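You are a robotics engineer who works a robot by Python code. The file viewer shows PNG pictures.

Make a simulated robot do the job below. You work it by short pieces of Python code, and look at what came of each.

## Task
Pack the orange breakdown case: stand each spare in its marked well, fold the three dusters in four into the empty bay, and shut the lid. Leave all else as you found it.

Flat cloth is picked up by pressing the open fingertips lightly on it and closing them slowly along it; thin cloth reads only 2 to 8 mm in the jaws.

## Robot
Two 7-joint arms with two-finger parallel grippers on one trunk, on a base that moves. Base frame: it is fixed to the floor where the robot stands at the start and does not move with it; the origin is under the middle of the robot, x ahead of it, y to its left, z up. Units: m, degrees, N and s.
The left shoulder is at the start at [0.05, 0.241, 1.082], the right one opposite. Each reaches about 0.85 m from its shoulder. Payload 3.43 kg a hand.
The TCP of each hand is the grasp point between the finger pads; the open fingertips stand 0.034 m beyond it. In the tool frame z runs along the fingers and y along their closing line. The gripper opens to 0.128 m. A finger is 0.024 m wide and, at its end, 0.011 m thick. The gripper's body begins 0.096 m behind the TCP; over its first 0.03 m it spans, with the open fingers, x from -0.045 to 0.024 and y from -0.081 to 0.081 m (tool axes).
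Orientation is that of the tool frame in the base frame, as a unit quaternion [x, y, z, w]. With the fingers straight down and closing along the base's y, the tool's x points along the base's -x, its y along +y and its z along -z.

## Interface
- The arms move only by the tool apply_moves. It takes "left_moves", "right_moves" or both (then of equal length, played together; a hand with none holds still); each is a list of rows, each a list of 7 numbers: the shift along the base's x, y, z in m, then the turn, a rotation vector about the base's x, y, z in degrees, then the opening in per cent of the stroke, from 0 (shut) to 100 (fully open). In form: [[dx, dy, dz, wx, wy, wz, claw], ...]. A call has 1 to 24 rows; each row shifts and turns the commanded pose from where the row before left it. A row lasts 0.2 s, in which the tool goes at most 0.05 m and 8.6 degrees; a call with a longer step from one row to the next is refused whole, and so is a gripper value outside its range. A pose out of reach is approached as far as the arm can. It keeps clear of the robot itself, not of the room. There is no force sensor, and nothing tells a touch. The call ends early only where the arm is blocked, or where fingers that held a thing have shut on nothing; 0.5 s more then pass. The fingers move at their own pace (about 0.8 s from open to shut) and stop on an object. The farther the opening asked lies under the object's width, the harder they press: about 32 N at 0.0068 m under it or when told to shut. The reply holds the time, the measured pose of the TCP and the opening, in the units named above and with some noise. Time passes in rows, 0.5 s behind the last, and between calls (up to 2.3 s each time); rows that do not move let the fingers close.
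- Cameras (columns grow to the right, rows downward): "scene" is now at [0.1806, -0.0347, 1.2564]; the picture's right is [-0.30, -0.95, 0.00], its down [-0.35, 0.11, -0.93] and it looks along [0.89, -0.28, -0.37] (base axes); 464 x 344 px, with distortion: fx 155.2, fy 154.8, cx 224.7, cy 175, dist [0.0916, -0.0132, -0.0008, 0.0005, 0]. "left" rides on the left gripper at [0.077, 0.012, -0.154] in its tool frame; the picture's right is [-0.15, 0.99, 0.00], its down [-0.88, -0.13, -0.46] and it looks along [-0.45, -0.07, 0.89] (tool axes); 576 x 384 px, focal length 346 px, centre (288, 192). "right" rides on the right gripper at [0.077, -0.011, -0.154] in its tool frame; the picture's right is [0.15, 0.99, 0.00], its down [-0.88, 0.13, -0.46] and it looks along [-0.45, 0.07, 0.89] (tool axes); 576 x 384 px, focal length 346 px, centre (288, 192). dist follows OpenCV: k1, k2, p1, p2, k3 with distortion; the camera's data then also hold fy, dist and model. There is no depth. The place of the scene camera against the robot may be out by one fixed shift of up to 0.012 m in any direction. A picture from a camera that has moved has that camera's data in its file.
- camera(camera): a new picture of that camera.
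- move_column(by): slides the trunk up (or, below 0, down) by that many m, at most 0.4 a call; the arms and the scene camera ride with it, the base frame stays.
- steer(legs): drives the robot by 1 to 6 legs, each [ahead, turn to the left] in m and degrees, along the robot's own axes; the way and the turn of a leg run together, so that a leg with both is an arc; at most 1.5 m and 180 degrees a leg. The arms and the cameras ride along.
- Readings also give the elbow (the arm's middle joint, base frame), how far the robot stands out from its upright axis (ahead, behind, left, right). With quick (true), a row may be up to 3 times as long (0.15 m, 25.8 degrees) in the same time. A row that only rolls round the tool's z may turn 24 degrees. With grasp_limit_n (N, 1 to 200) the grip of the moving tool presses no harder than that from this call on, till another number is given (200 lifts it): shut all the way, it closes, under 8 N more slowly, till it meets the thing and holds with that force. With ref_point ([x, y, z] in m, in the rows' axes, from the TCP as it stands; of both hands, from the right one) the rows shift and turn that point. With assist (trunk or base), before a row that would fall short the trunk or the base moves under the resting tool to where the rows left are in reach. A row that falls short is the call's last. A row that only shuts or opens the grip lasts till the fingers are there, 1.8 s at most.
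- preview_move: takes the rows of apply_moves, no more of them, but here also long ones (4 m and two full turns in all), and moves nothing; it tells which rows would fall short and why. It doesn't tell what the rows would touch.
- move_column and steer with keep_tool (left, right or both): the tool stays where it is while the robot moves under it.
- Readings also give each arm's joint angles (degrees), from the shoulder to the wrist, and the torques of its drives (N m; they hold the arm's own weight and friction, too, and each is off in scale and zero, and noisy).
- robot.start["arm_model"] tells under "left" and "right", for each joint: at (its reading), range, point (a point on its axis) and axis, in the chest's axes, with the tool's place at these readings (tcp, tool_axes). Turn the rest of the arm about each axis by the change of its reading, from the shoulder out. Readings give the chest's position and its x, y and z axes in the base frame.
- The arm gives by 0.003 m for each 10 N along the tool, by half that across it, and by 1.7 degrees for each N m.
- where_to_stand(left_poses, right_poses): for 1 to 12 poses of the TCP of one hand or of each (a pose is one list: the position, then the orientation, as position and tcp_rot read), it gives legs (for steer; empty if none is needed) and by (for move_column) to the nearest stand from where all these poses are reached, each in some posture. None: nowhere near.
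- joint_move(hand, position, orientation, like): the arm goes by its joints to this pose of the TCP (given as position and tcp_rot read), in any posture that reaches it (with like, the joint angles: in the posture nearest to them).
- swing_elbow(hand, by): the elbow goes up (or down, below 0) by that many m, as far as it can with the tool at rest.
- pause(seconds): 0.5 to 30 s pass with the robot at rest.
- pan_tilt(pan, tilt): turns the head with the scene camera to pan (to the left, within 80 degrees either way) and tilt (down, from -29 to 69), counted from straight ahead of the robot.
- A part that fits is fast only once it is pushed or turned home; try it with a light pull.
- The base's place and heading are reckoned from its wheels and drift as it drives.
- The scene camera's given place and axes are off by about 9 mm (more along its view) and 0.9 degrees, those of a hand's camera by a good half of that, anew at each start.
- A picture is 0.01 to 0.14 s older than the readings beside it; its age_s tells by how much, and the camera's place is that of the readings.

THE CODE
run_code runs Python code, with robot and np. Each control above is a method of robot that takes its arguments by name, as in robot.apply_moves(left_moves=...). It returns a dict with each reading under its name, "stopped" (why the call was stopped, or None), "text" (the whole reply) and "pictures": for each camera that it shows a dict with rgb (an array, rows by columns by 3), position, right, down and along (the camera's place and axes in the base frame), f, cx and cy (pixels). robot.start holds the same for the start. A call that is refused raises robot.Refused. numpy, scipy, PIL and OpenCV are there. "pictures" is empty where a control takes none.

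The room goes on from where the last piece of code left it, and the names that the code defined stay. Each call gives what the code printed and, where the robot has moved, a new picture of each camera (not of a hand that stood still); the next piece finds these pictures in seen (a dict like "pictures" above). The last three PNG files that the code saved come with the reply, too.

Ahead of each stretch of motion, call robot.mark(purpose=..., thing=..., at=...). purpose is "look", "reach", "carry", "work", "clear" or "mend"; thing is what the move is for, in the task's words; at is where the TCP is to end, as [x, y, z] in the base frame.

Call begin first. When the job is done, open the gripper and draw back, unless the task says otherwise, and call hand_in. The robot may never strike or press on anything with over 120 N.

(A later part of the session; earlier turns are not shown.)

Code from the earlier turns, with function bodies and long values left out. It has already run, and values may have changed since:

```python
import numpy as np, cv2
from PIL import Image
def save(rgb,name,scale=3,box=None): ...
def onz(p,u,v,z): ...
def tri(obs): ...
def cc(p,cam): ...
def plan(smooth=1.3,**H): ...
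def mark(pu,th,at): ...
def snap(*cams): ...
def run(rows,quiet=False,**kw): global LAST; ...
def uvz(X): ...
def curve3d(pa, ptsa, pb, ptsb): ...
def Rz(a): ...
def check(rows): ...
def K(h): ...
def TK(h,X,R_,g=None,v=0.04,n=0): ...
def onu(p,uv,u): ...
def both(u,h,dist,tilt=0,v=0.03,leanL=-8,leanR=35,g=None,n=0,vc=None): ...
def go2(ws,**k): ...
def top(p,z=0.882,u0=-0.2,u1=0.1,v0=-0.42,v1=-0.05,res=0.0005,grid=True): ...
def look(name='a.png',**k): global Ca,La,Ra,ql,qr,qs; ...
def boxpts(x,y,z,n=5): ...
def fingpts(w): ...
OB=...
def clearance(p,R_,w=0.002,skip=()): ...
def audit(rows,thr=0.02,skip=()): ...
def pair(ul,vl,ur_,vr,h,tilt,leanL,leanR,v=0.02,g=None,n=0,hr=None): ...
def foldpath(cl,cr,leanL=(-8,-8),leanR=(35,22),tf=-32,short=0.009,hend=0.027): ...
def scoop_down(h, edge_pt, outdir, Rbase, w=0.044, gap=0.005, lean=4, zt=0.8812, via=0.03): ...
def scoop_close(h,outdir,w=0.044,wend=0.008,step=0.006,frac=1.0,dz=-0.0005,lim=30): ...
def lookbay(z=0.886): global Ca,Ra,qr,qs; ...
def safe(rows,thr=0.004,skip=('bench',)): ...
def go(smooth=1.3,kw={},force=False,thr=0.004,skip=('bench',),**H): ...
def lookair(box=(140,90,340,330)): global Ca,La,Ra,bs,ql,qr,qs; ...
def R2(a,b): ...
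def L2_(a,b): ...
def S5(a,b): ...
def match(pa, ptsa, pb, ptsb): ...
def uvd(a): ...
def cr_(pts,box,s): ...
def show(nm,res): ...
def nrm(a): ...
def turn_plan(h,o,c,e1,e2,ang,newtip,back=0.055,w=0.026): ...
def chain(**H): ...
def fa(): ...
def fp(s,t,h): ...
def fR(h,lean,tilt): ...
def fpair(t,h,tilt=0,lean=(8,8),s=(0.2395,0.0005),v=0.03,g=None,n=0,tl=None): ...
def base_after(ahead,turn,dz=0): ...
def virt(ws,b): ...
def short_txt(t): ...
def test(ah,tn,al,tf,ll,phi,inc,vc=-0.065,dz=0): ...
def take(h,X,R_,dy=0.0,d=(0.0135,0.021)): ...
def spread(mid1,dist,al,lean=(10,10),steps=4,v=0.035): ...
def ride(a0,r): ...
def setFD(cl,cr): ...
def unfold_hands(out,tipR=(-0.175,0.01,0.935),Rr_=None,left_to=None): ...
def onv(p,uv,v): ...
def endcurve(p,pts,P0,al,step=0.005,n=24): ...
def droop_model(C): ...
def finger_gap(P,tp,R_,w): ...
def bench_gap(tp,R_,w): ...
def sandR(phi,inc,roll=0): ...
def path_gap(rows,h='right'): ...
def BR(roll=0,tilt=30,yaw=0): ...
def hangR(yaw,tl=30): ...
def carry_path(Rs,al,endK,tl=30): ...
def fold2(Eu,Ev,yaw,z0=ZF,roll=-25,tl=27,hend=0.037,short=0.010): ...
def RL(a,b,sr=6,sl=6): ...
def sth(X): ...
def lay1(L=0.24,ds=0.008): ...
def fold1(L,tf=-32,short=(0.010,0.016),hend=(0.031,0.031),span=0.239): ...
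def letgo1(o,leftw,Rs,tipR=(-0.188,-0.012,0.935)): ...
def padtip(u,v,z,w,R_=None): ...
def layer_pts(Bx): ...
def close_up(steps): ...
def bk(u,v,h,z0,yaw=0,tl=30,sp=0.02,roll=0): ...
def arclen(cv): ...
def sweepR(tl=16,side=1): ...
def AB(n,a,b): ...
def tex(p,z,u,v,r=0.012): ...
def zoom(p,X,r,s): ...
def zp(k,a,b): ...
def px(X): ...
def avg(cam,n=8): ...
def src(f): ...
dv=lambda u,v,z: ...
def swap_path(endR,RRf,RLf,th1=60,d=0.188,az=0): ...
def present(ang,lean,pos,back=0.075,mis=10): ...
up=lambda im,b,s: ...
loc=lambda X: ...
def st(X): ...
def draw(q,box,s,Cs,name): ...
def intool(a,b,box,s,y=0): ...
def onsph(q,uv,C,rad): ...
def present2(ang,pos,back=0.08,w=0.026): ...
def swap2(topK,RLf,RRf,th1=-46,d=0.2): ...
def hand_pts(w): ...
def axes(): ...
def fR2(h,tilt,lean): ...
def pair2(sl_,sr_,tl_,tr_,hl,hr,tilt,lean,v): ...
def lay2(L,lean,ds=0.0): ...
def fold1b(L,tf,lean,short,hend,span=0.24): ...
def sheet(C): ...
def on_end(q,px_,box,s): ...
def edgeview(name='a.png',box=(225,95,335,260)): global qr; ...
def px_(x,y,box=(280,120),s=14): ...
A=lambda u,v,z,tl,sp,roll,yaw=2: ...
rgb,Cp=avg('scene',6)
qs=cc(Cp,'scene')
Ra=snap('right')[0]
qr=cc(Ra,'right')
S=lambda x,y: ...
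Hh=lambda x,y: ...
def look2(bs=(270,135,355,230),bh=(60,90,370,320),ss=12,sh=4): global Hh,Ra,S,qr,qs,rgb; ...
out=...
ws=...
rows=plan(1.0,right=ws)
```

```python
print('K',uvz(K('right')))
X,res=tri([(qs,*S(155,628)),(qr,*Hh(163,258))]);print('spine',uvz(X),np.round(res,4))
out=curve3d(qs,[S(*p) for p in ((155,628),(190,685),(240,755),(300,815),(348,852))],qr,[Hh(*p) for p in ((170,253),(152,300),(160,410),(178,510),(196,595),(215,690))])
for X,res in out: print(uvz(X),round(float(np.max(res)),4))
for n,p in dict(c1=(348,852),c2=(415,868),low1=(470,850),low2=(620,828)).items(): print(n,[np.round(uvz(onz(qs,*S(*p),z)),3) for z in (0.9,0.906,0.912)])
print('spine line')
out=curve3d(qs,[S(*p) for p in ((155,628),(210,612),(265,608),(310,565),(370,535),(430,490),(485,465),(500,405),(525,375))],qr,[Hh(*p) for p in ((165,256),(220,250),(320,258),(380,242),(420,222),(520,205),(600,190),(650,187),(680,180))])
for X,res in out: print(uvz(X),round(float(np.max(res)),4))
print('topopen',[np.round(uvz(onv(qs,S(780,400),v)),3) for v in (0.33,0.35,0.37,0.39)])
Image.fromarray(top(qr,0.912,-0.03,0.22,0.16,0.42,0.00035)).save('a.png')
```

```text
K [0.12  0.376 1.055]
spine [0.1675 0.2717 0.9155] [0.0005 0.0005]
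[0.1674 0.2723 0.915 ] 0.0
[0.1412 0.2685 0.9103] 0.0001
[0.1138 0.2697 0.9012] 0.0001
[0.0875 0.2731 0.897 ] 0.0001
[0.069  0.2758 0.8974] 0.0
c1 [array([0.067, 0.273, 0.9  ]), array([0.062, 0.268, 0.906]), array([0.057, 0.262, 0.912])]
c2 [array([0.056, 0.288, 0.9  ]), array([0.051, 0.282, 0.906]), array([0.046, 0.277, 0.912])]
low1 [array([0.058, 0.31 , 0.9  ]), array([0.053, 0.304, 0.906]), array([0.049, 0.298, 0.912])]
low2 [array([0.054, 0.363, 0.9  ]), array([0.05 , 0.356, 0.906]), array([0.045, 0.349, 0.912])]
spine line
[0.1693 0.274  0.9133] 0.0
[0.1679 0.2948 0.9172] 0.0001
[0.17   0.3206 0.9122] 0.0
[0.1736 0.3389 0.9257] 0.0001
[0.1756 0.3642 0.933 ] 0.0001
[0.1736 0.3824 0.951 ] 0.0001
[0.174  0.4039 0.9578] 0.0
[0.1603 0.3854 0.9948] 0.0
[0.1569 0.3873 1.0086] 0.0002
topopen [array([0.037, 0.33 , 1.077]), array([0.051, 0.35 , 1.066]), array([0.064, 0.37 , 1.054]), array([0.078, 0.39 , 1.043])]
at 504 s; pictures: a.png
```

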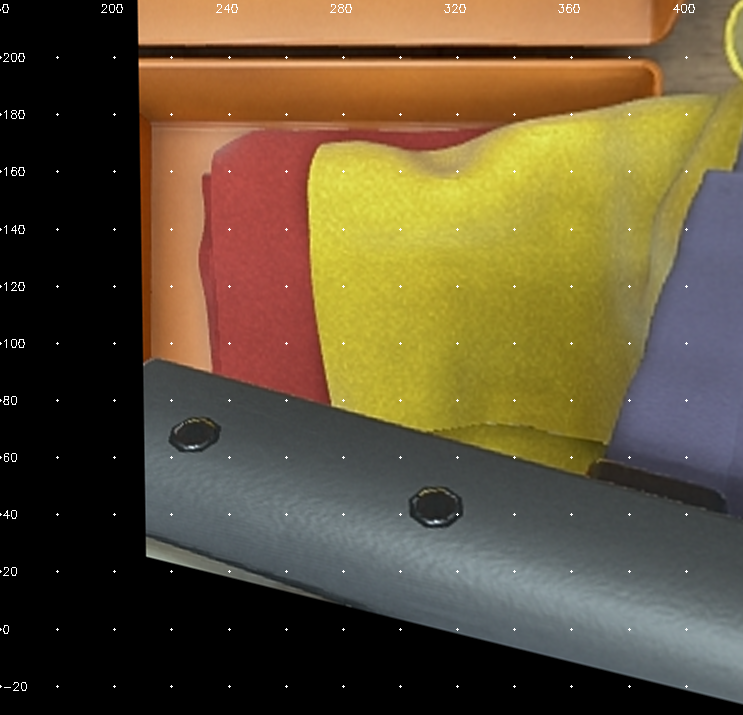

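```python
ws=[A(0.119,0.345,1.036,42,.016,-18,-7),A(0.118,0.310,1.006,41,.018,-21,-1),A(0.118,0.285,0.973,40,.016,-24,1),A(0.118,0.274,0.949,40,.012,-26,1)]
rows=plan(1.0,right=ws);print(check(rows));audit(rows,0.05)
print(OB.keys() if isinstance(OB,dict) else OB)
```

```text
every row is in reach
right 11 {'bench': (0.0426, 10), 'front': (0.0223, 10), 'back': (0.0451, 10), 'div': (0.0282, 10), 'spares2': (0.034, 10), 'tub': (0.0227, 0)}
dict_keys(['front', 'back', 'lw', 'rw', 'div', 'spares', 'spares2', 'block', 'visebase', 'visebody', 'visejaw', 'bottles', 'cabinet', 'tub', 'cupb', 'lid'])
at 504 s; pictures: scene
```

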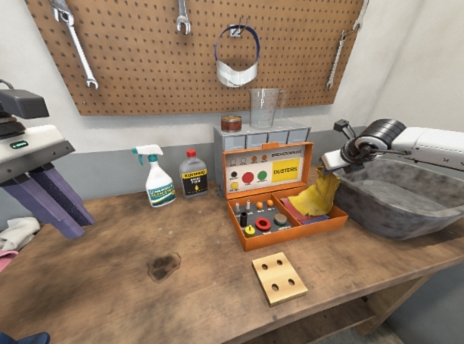

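```python
mark('work','yellow duster',ws[-1]['p'])
r=run(rows)
look2((275,165,365,245),(100,60,576,320),12,2.5) if False else look2((275,165,365,245),(140,60,540,320),12,3)
```

```text
right t 506.4 N 11 [ 0.7227 -0.1804  0.9587] err [ 2.8 -2.2  0.5] w 0.0027 q [92.4, 45.5, -106.1, 88.9, -134.2, 55.8, 40.6] cz 1.1919
at 506 s; pictures: scene, right, a.png, b.png
```

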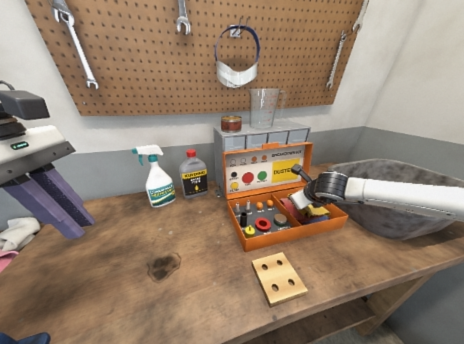

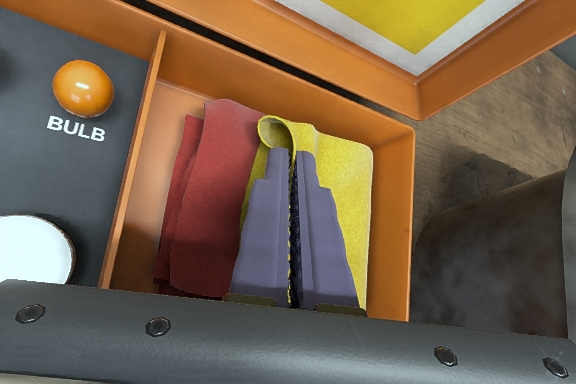

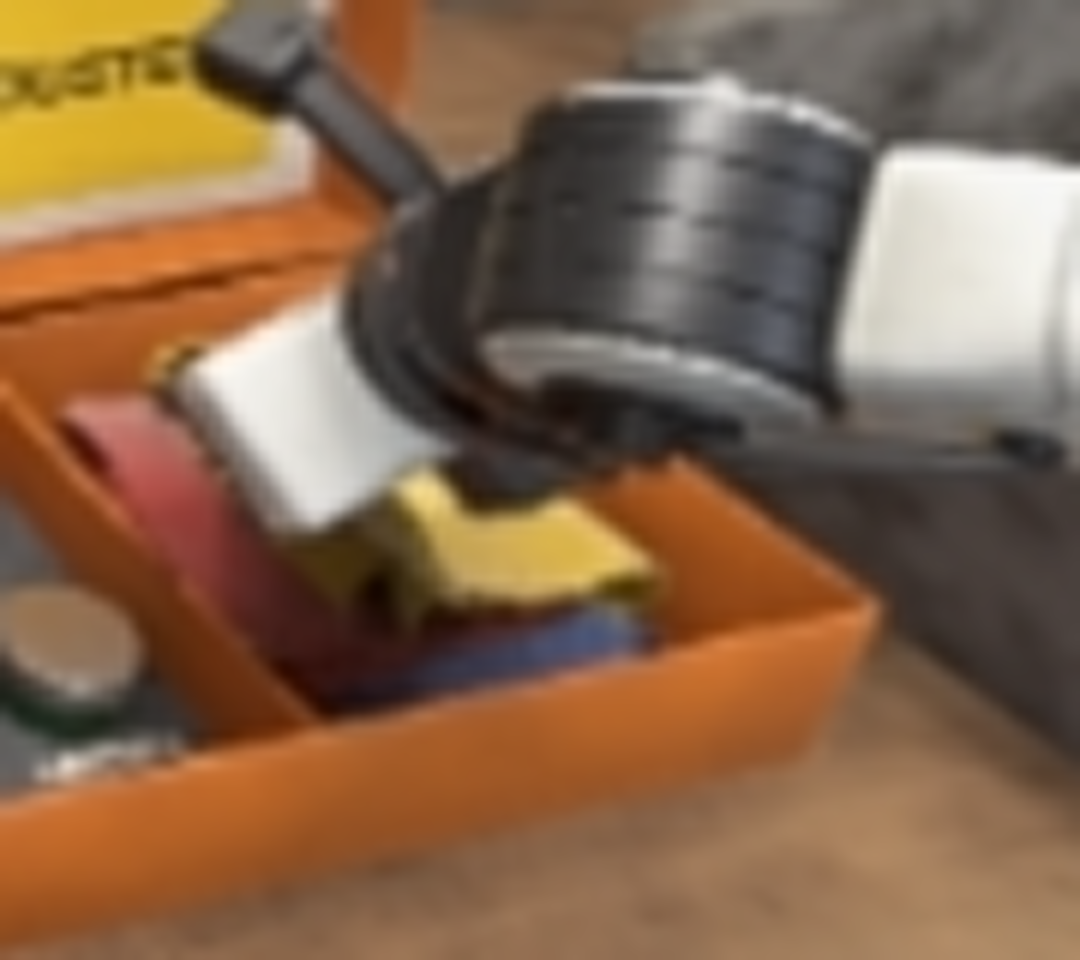

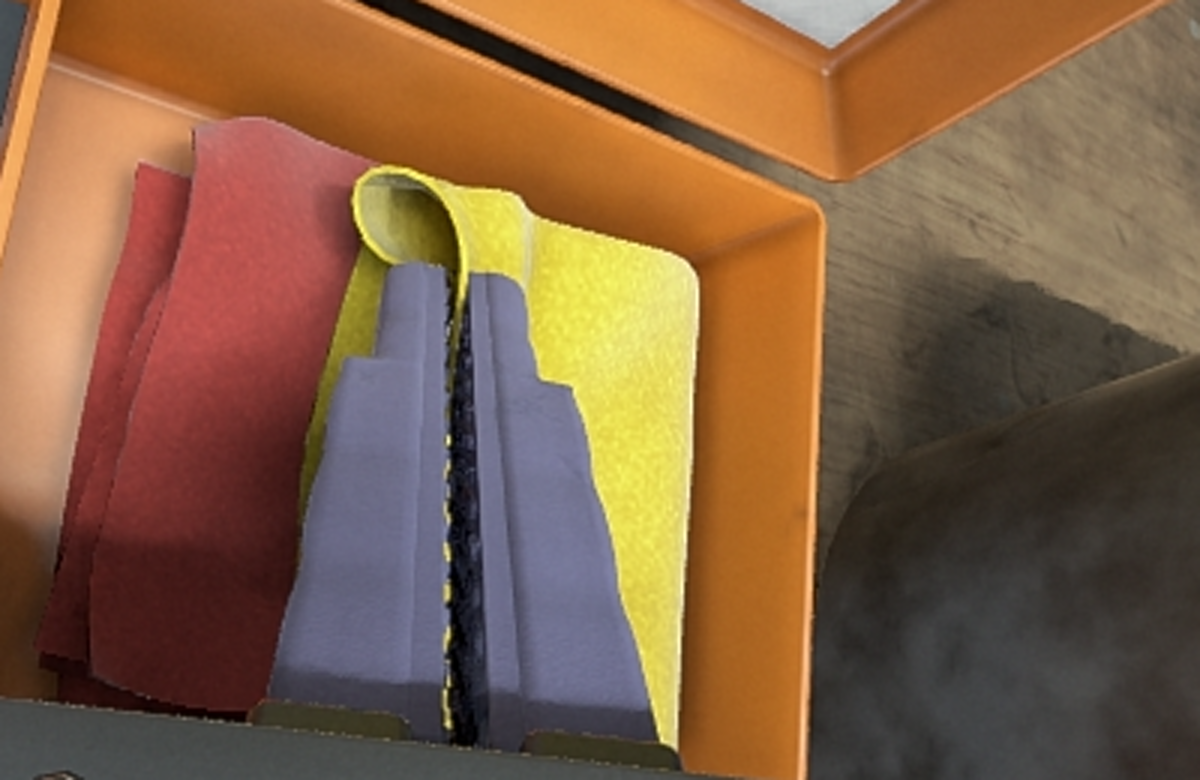

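```python
save(rgb,'a.png',24,(295,198,340,228))
for n,p in dict(c2=(410,625),fold=(650,600),looptop=(655,570),t1=(590,578),t2=(500,603),t3=(440,590),top=(400,490)).items(): print(n,[np.round(uvz(onu(qs,S(*p),u)),3) for u in (0.05,0.06)])
for n,p in dict(foldfar=(695,270),foldmid=(690,500),foldnear=(678,740),wr=(525,208),lowedge=(358,250),lowedge2=(300,490)).items(): print(n,[np.round(uvz(onz(qr,*Hh(*p),z)),3) for z in (0.905,0.915,0.925,0.935)])
```

```text
c2 [array([0.05 , 0.279, 0.91 ]), array([0.06 , 0.291, 0.897])]
fold [array([0.05 , 0.371, 0.898]), array([0.06 , 0.386, 0.884])]
looptop [array([0.05 , 0.368, 0.911]), array([0.06 , 0.383, 0.898])]
t1 [array([0.05 , 0.343, 0.914]), array([0.06 , 0.357, 0.901])]
t2 [array([0.05 , 0.311, 0.911]), array([0.06 , 0.324, 0.898])]
t3 [array([0.05 , 0.286, 0.923]), array([0.06 , 0.299, 0.91 ])]
top [array([0.05 , 0.259, 0.969]), array([0.06 , 0.27 , 0.958])]
foldfar [array([0.179, 0.376, 0.905]), array([0.174, 0.367, 0.915]), array([0.169, 0.358, 0.925]), array([0.164, 0.349, 0.935])]
foldmid [array([0.116, 0.379, 0.905]), array([0.114, 0.37 , 0.915]), array([0.112, 0.361, 0.925]), array([0.11 , 0.352, 0.935])]
foldnear [array([0.056, 0.38 , 0.905]), array([0.057, 0.371, 0.915]), array([0.058, 0.362, 0.925]), array([0.058, 0.353, 0.935])]
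wr [array([0.179, 0.319, 0.905]), array([0.174, 0.313, 0.915]), array([0.169, 0.307, 0.925]), array([0.164, 0.301, 0.935])]
lowedge [array([0.156, 0.277, 0.905]), array([0.152, 0.273, 0.915]), array([0.148, 0.268, 0.925]), array([0.144, 0.264, 0.935])]
lowedge2 [array([0.1  , 0.271, 0.905]), array([0.099, 0.267, 0.915]), array([0.098, 0.264, 0.925]), array([0.096, 0.26 , 0.935])]
at 506 s; pictures: a.png
```

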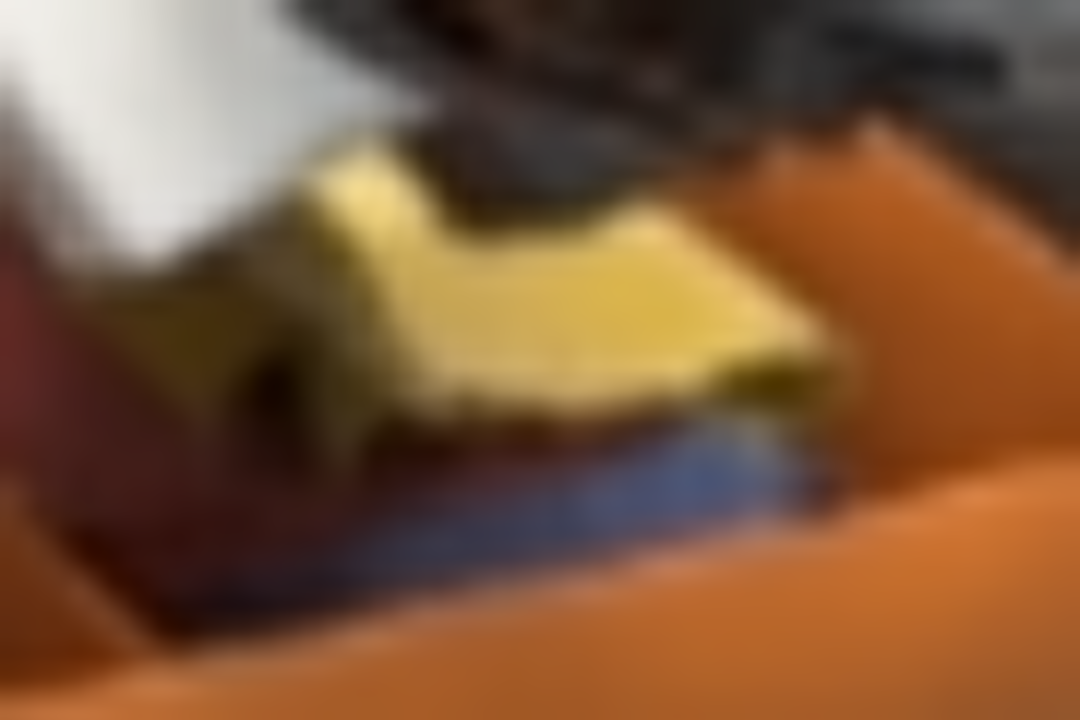

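```python
ws=[A(0.116,0.295,1.02,41,.022,-23,1),A(0.108,0.295,1.11,44,.026,-20,0),A(0.098,0.272,1.186,47,.02,-20,-1),A(0.088,0.213,1.186,49,.011,-20,-2)]
rows=plan(1.2,right=ws);print(check(rows));audit(rows,0.03)
mark('mend','yellow duster',ws[-1]['p'])
r=go(right=ws,smooth=1.2)
robot.pause(seconds=0.6)
look2((270,125,350,225),(110,90,370,320),12,5)
```

```text
every row is in reach
right 18 {}
right t 510.4 N 18 [ 0.6968 -0.1175  1.1942] err [ 2.2 -2.1  0.4] w 0.0027 q [114.8, 48.5, -95.5, 100.5, -115.6, 72.3, 36.9] cz 1.1917
at 511 s; pictures: scene, right, a.png, b.png
```

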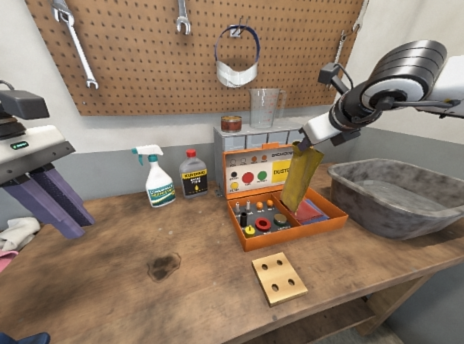

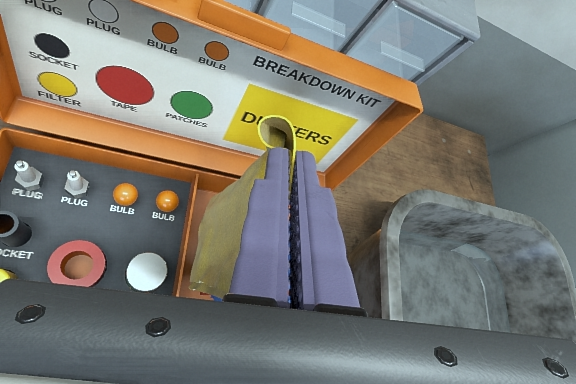

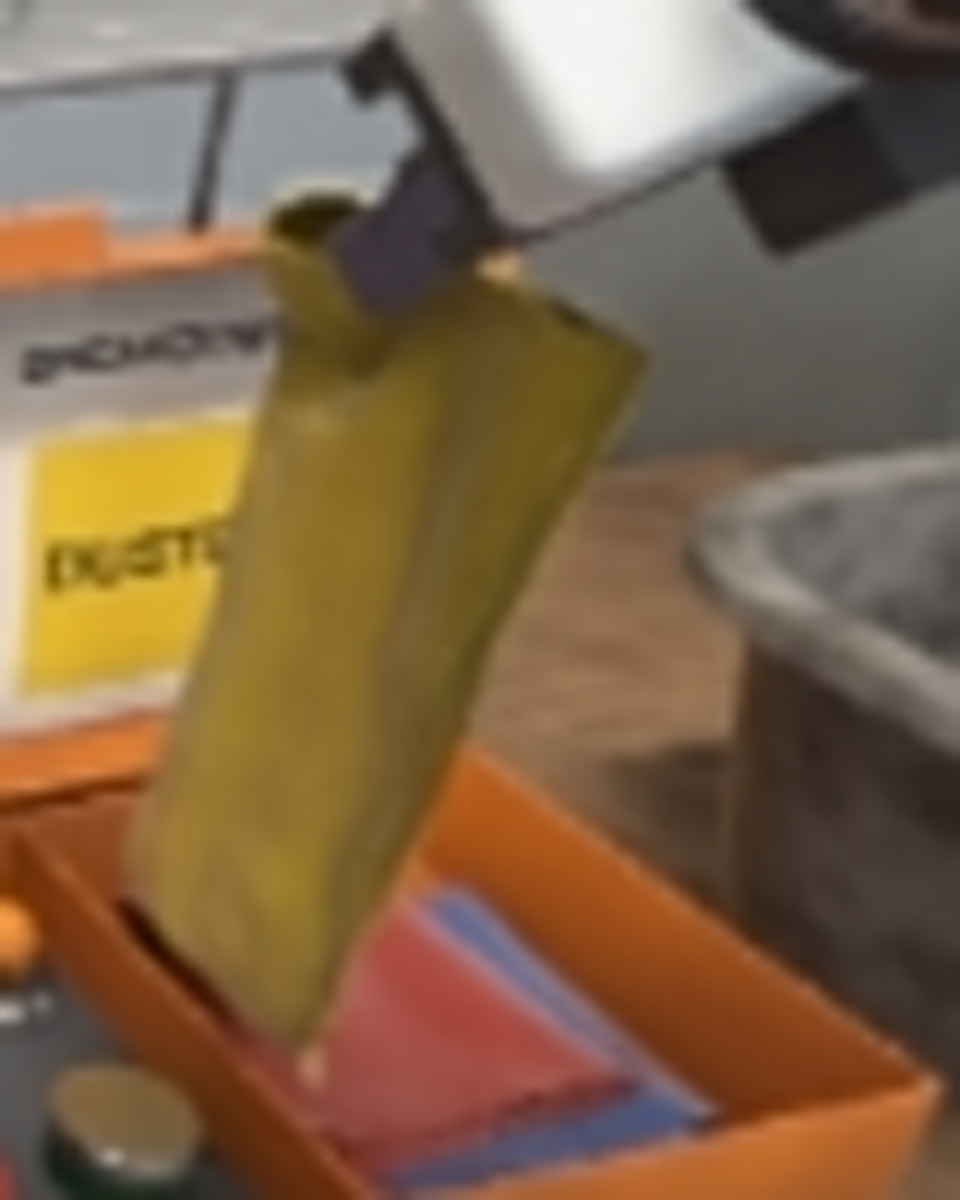

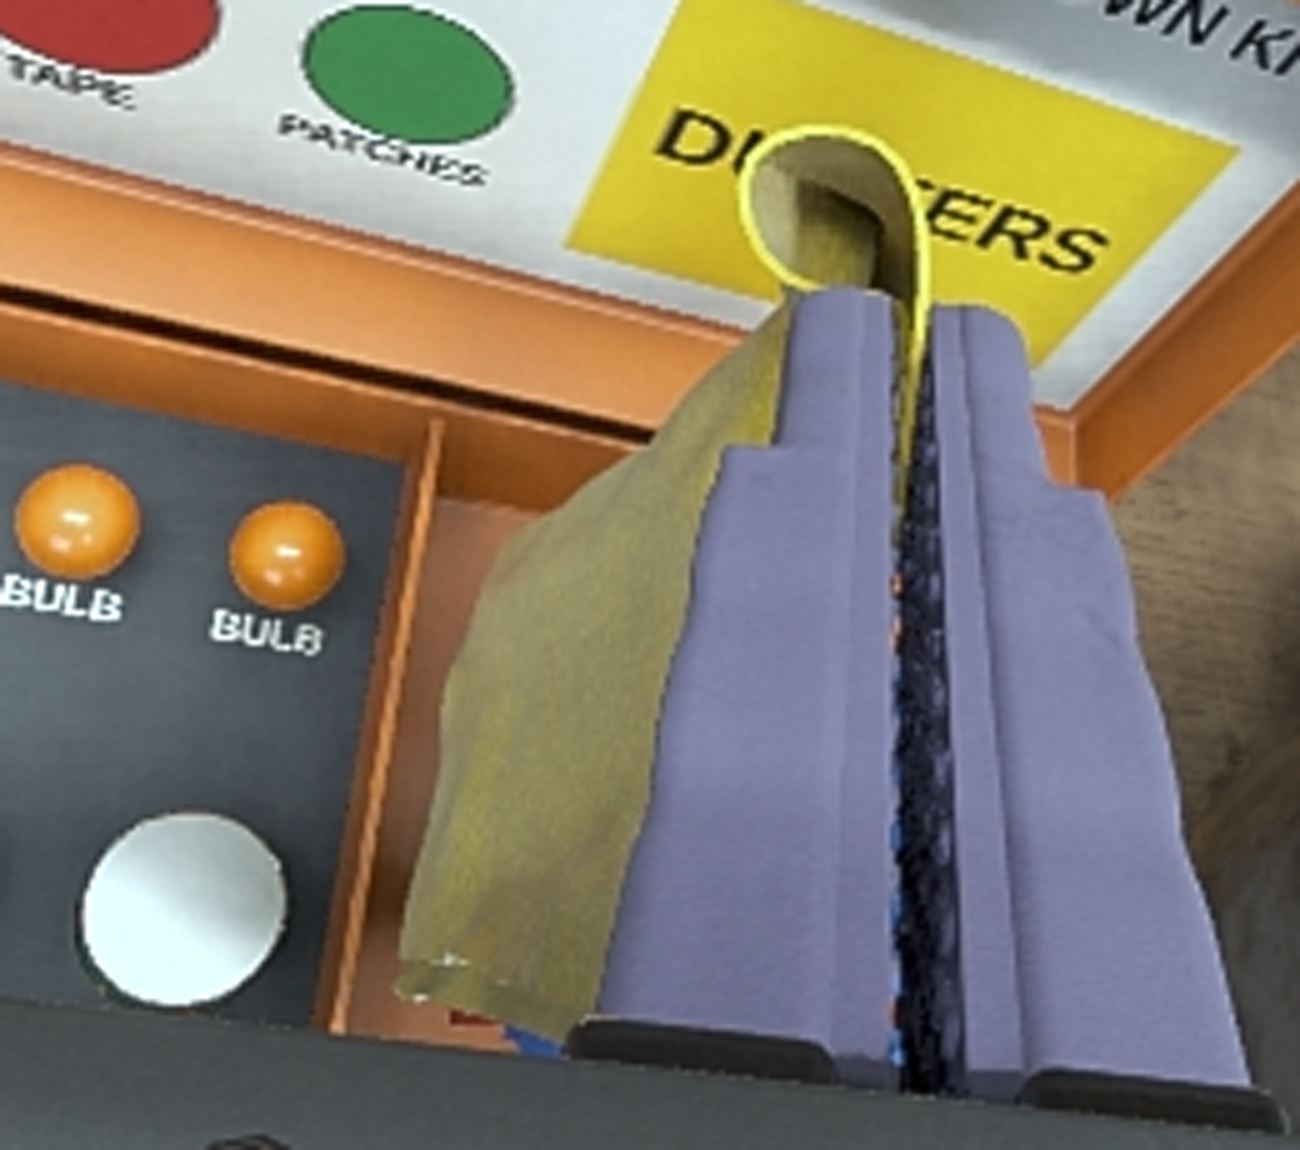

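```python
print('K',uvz(K('right')))
for n,a,b in (('c2',(312,1092),(396,992)),('c1',(295,1057),(400,960)),('spine',(128,885),(505,545))):
    X,res=tri([(qs,*S(*a)),(qr,*Hh(*b))]);print(n,uvz(X),np.round(res,4))
out=curve3d(qs,[S(*p) for p in ((128,885),(160,930),(200,970),(250,1020),(295,1057))],qr,[Hh(*p) for p in ((540,515),(505,545),(470,620),(443,690),(436,780),(410,890),(400,960))])
for X,res in out: print(uvz(X),round(float(np.max(res)),4))
```

```text
K [0.088 0.213 1.186]
c2 [0.0493 0.2157 0.9326] [0.0012 0.0012]
c1 [0.0559 0.2138 0.9408] [0.0007 0.0007]
spine [0.1602 0.228  0.9241] [0.0023 0.0023]
[0.1494 0.2221 0.9324] 0.0
[0.122  0.2152 0.936 ] 0.0001
[0.1013 0.2158 0.9359] 0.0001
[0.0745 0.2137 0.9387] 0.0
[0.0559 0.2138 0.9408] 0.0007
at 511 s; pictures: none, as the robot has not moved
```

```python
ws=[A(0.084,0.210,1.174,50,.007,-20,-2),A(0.082,0.233,1.159,51,.009,-20,-5),A(0.086,0.263,1.141,51,.012,-20,-8),A(0.095,0.302,1.111,49,.015,-20,-8),A(0.107,0.343,1.069,46,.016,-19,-6),A(0.112,0.356,1.049,44,.014,-18,-5)]
rows=plan(1.0,right=ws);print(check(rows));audit(rows,0.04)
mark('carry','yellow duster',ws[-1]['p'])
r=go(right=ws,smooth=1.0)
look2((275,145,365,235),(40,90,400,320),12,3)
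Image.fromarray(top(qr,0.912,-0.03,0.22,0.16,0.42,0.00035)).save('c.png')
```

```text
every row is in reach
right 18 {'tub': (0.0353, 17)}
right t 515.1 N 18 [ 0.7082 -0.2619  1.0573] err [ 2.6 -2.4 -0.6] w 0.0027 q [101.9, 54.6, -102.7, 83.6, -116.5, 52.9, 25.9] cz 1.1919
at 515 s; pictures: scene, right, a.png, b.png, c.png
```

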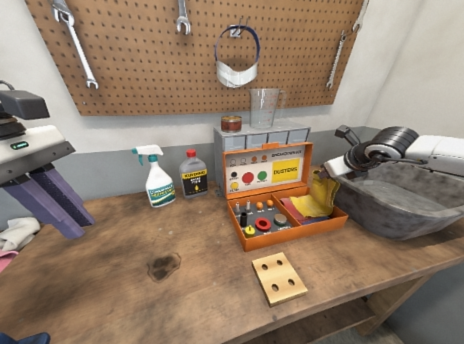

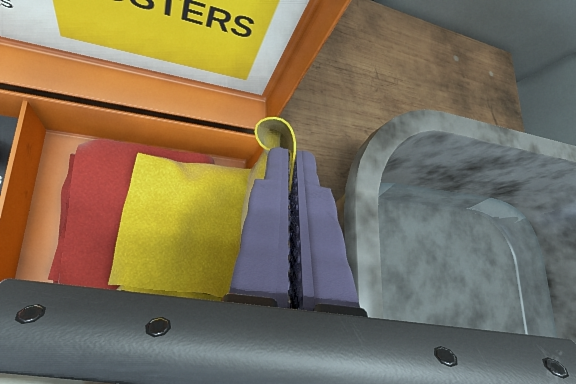

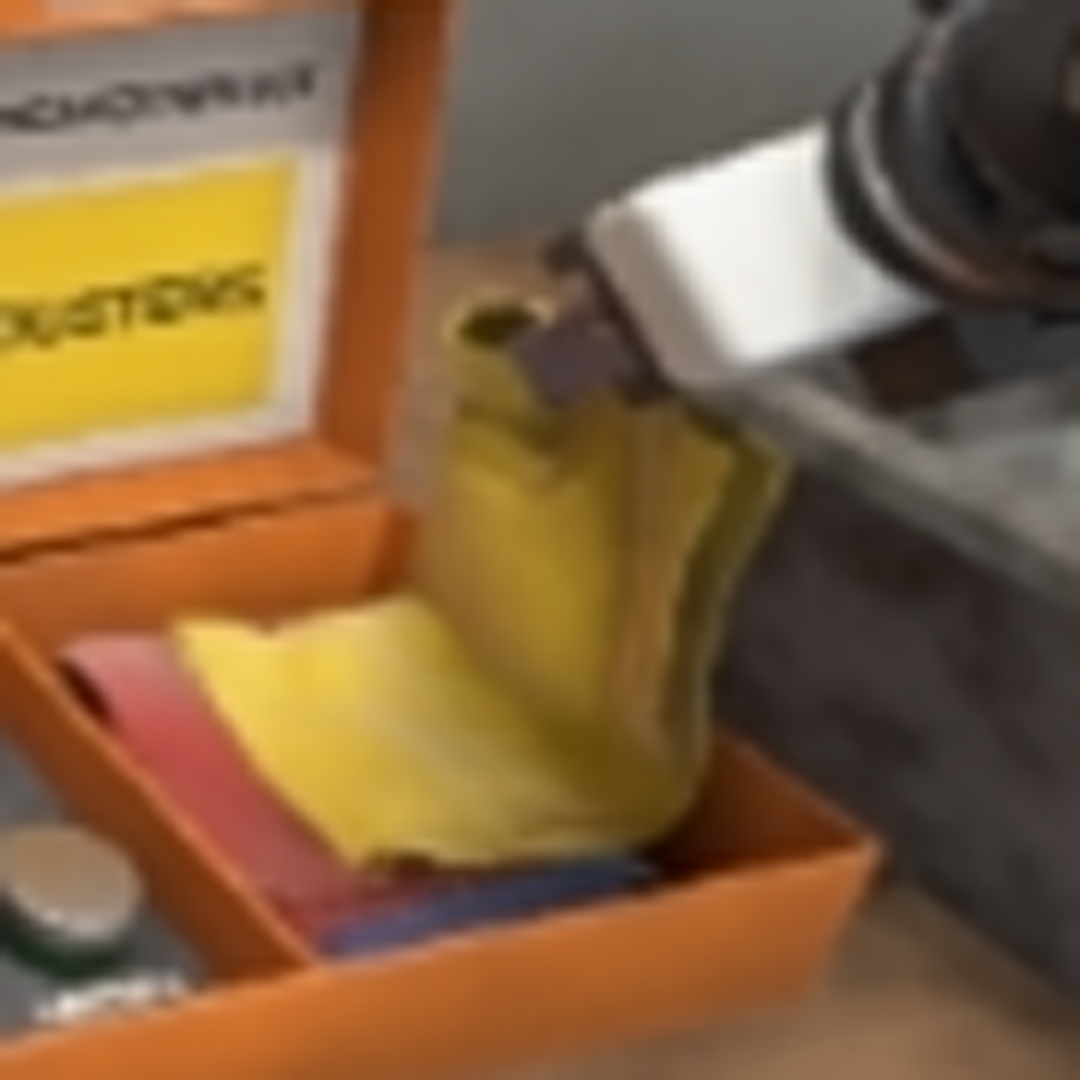

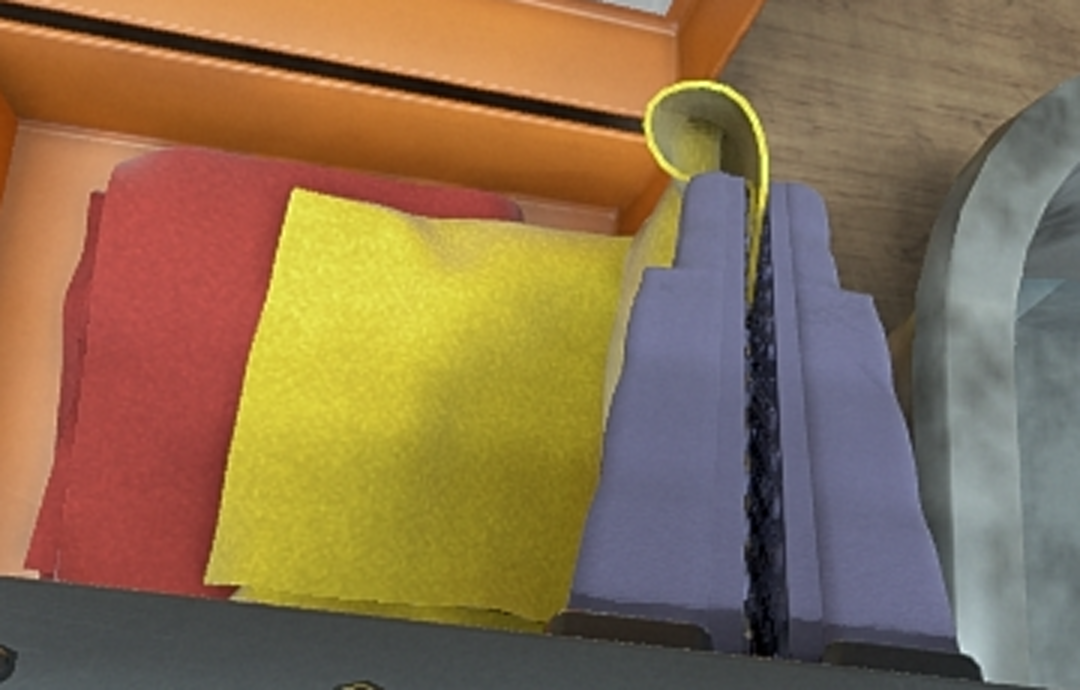

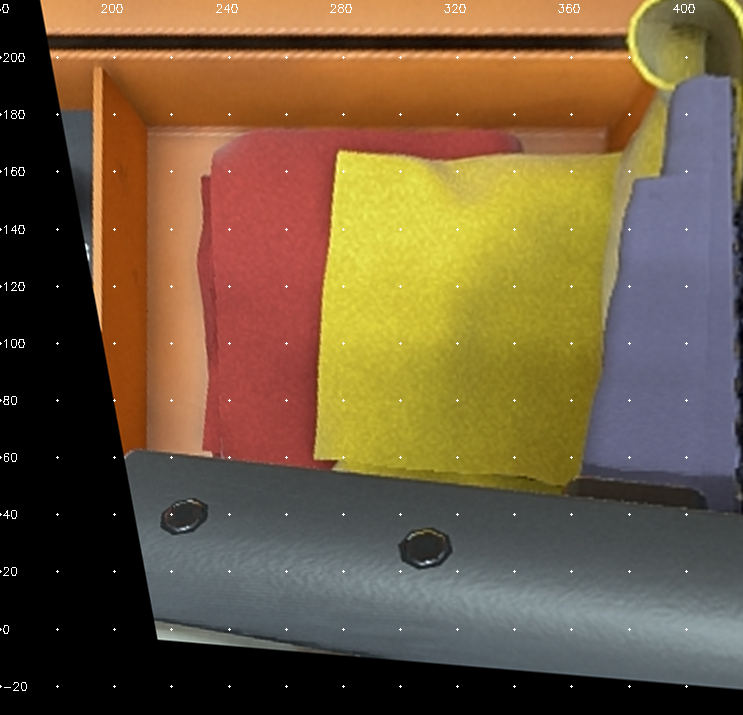

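```python
ws=[A(0.113,0.351,1.018,42,.006,-11,-3)]
rows=plan(1.0,right=ws);print(check(rows));audit(rows,0.04)
mark('work','yellow duster',ws[-1]['p'])
r=go(right=ws,smooth=1.0)
look2((275,155,365,235),(20,90,400,320),12,3)
Image.fromarray(top(qr,0.912,-0.03,0.22,0.16,0.42,0.00035)).save('c.png')
```

```text
every row is in reach
right 7 {'tub': (0.0358, 0)}
right t 517.1 N 7 [ 0.7095 -0.2586  1.0281] err [ 2.4 -2.5  0.5] w 0.0027 q [98.3, 54.6, -100.9, 79.4, -107.6, 49.3, 20.4] cz 1.1919
at 517 s; pictures: scene, right, a.png, b.png, c.png
```

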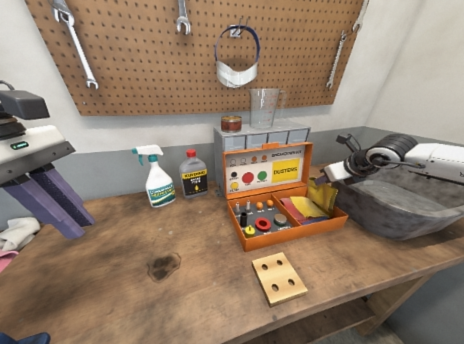

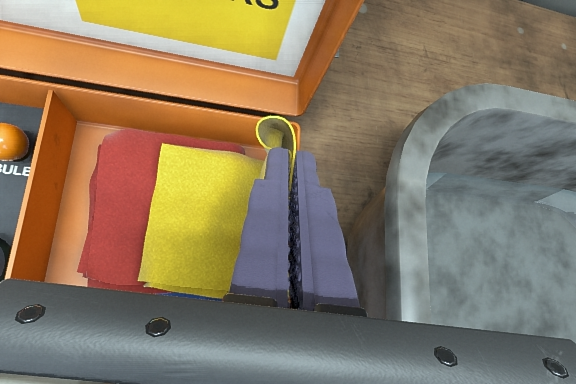

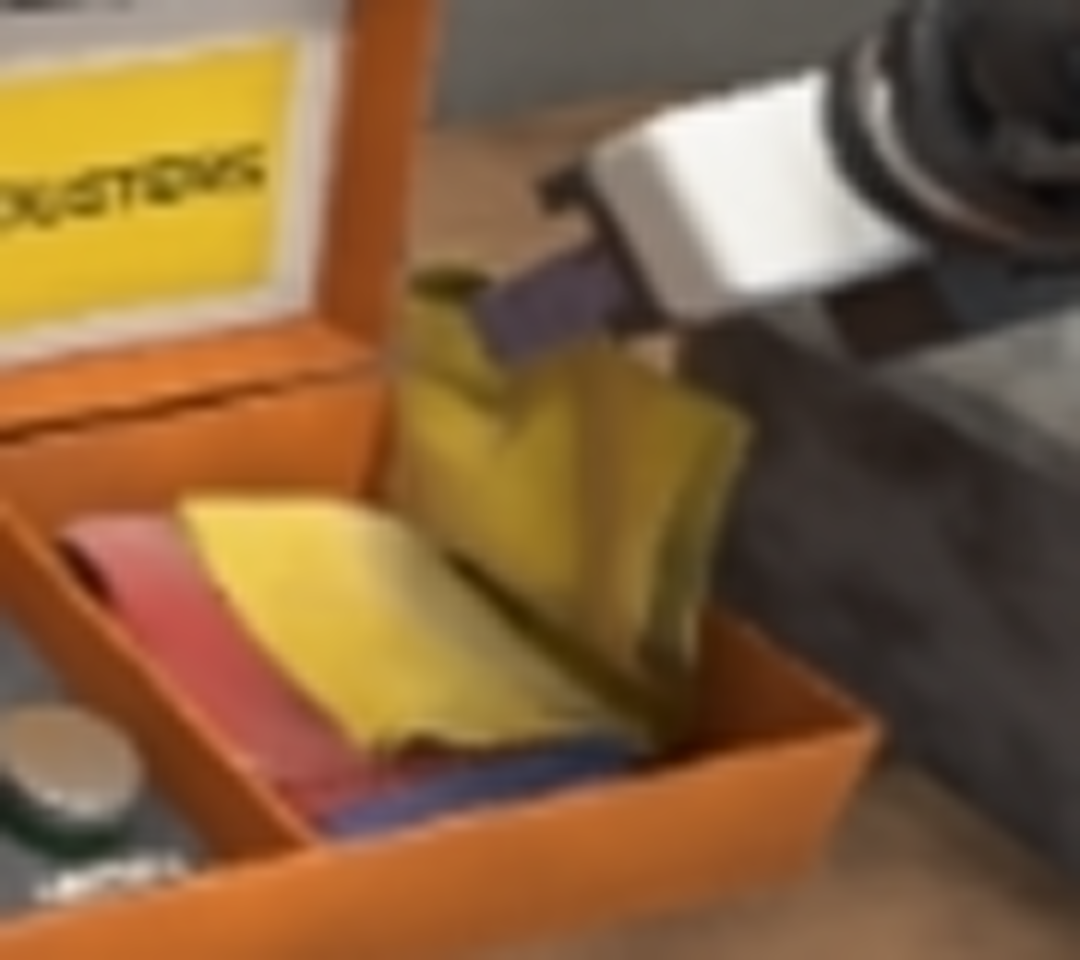

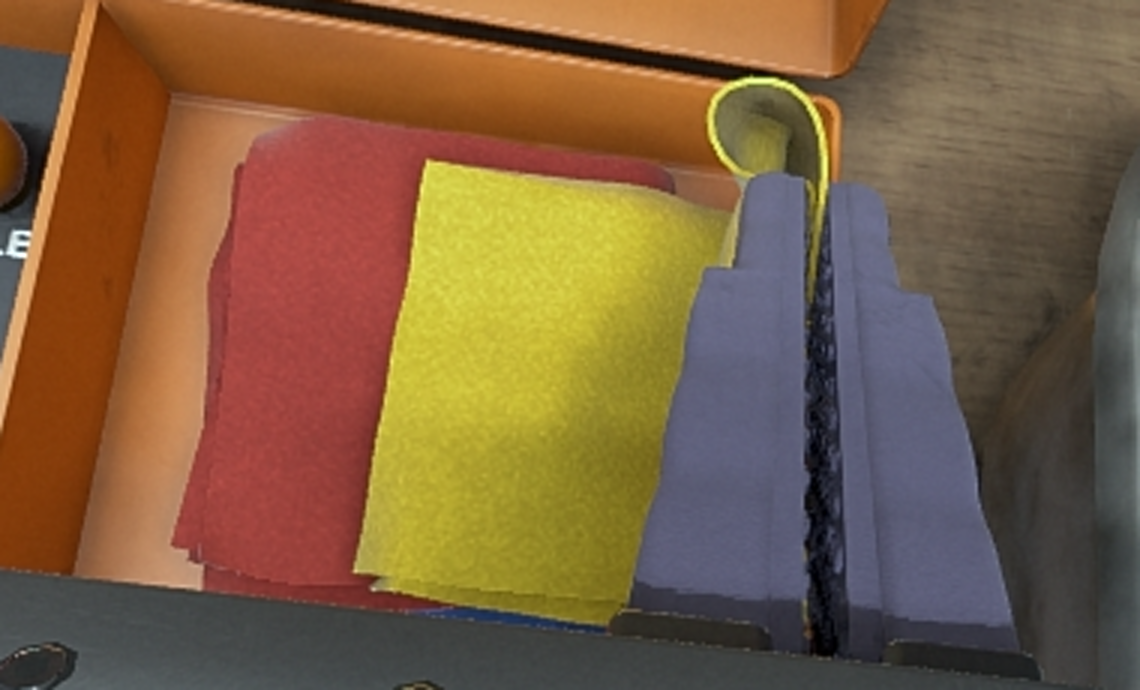

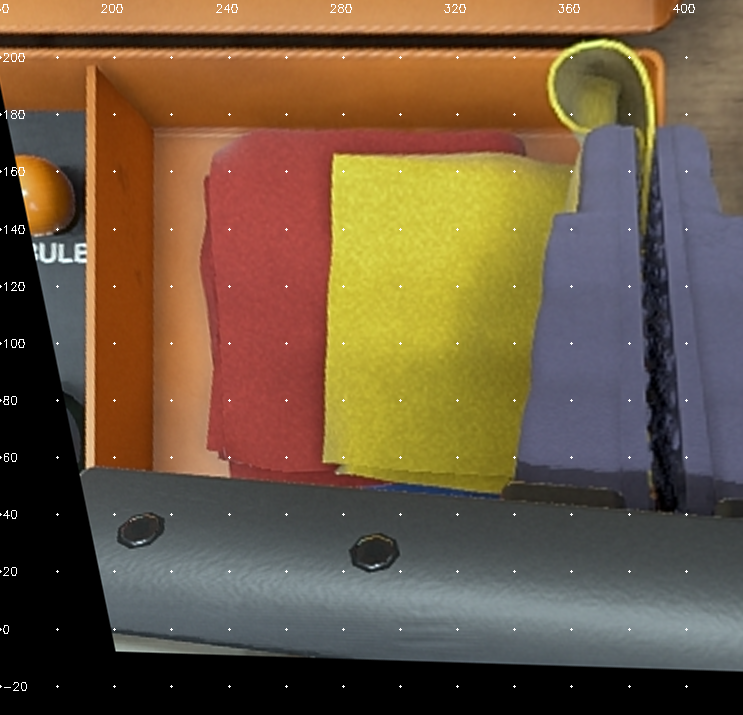

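```python
ws=[A(0.106,0.325,1.075,45,.022,-14,-3),A(0.095,0.283,1.15,48,.022,-18,-3),A(0.090,0.262,1.184,49,.014,-20,-2),A(0.087,0.226,1.186,49,.010,-20,-2),A(0.086,0.212,1.184,49.5,.005,-20,-2),A(0.084,0.210,1.174,50,.005,-20,-2),A(0.082,0.231,1.159,51,.008,-20,-5),A(0.085,0.254,1.141,51,.010,-18,-7),A(0.094,0.279,1.111,49,.012,-12,-6)]
rows=plan(1.0,right=ws);print(check(rows));audit(rows,0.03)
mark('mend','yellow duster',ws[-1]['p'])
r=go(right=ws,smooth=1.0)
look2((270,135,360,235),(60,90,400,320),12,3)
Image.fromarray(top(qr,0.912,-0.03,0.22,0.16,0.42,0.00035)).save('c.png')
```

```text
every row is in reach
right 29 {}
right t 523.7 N 29 [ 0.6966 -0.1839  1.1191] err [ 2.3 -2.  -0. ] w 0.0027 q [106.7, 56.5, -97.8, 97.6, -117.4, 60.1, 38.2] cz 1.1913
at 524 s; pictures: scene, right, a.png, b.png, c.png
```

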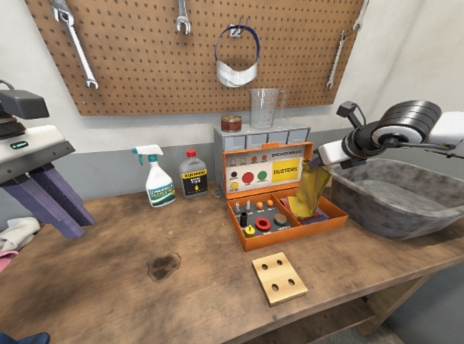

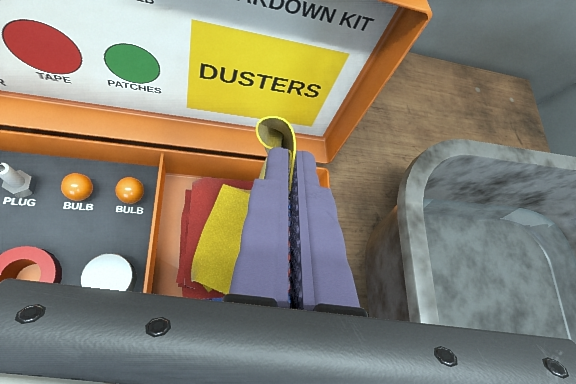

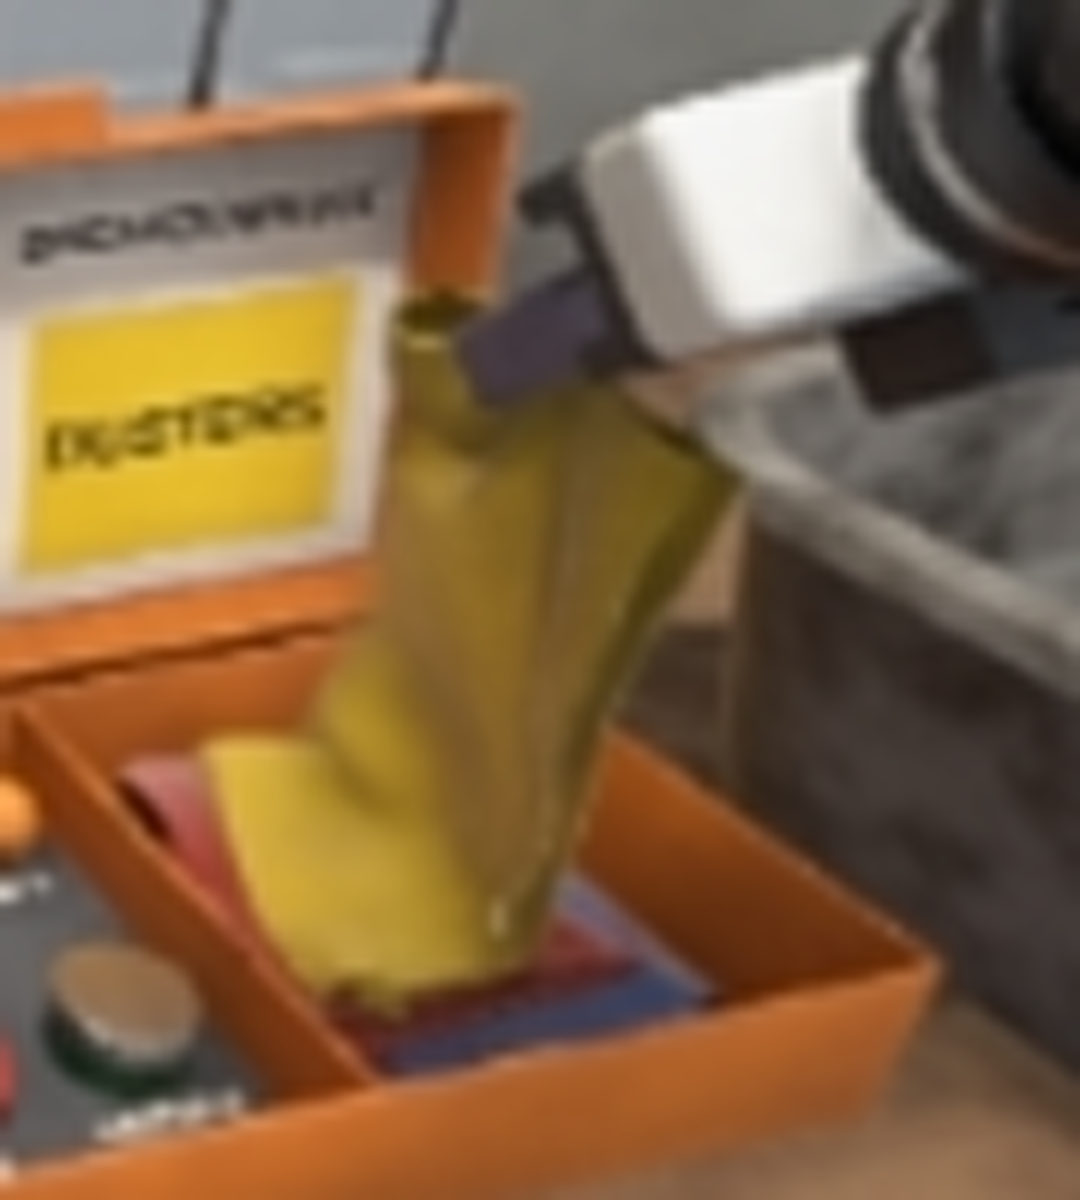

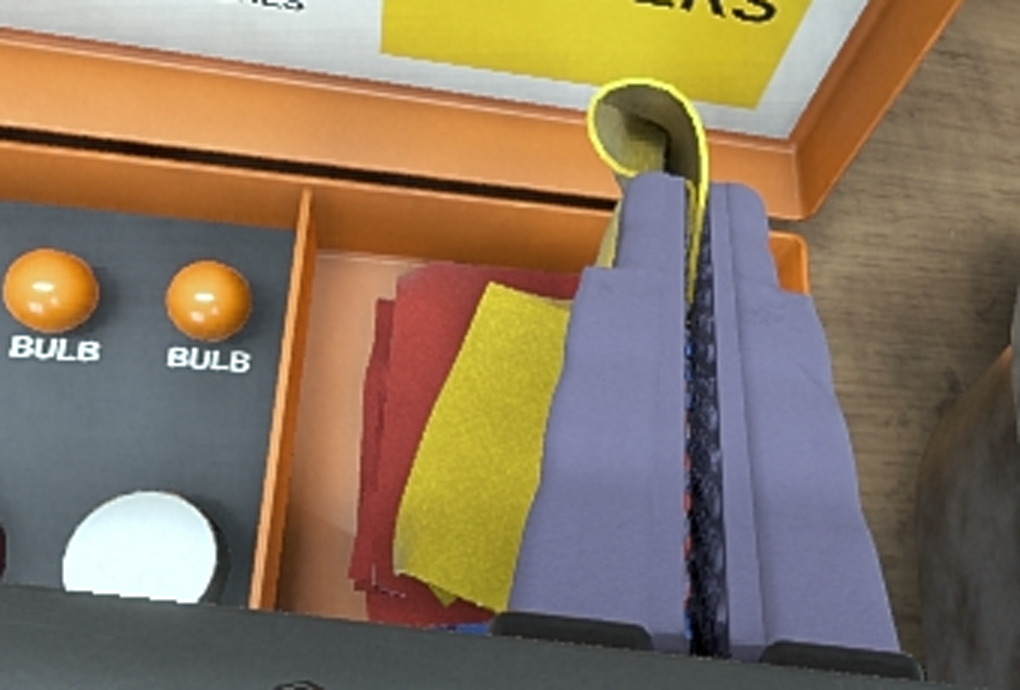

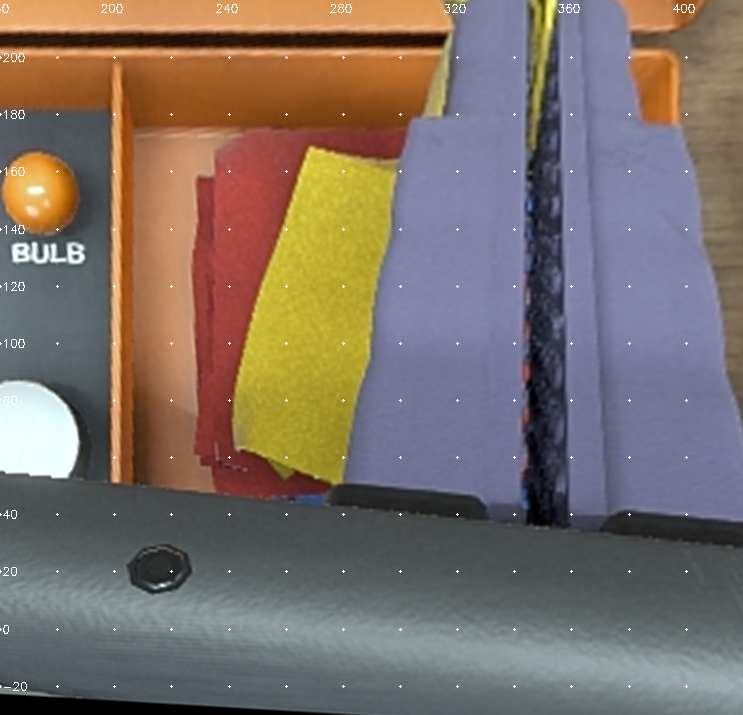

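```python
ws=[A(0.103,0.316,1.070,46,.013,-8,-3),A(0.108,0.334,1.047,44,.012,-7,-2)]
rows=plan(1.0,right=ws);print(check(rows));audit(rows,0.03)
mark('carry','yellow duster',ws[-1]['p'])
r=go(right=ws,smooth=1.0)
look2((275,155,365,235),(60,90,400,320),12,3)
Image.fromarray(top(qr,0.912,-0.03,0.22,0.16,0.42,0.00035)).save('c.png')
```

```text
every row is in reach
right 8 {}
right t 526.5 N 8 [ 0.7057 -0.2407  1.0567] err [ 2.4 -1.2  0.4] w 0.0027 q [100.9, 56.9, -99.7, 83.1, -103.8, 49.6, 20.2] cz 1.1905
at 527 s; pictures: scene, right, a.png, b.png, c.png
```

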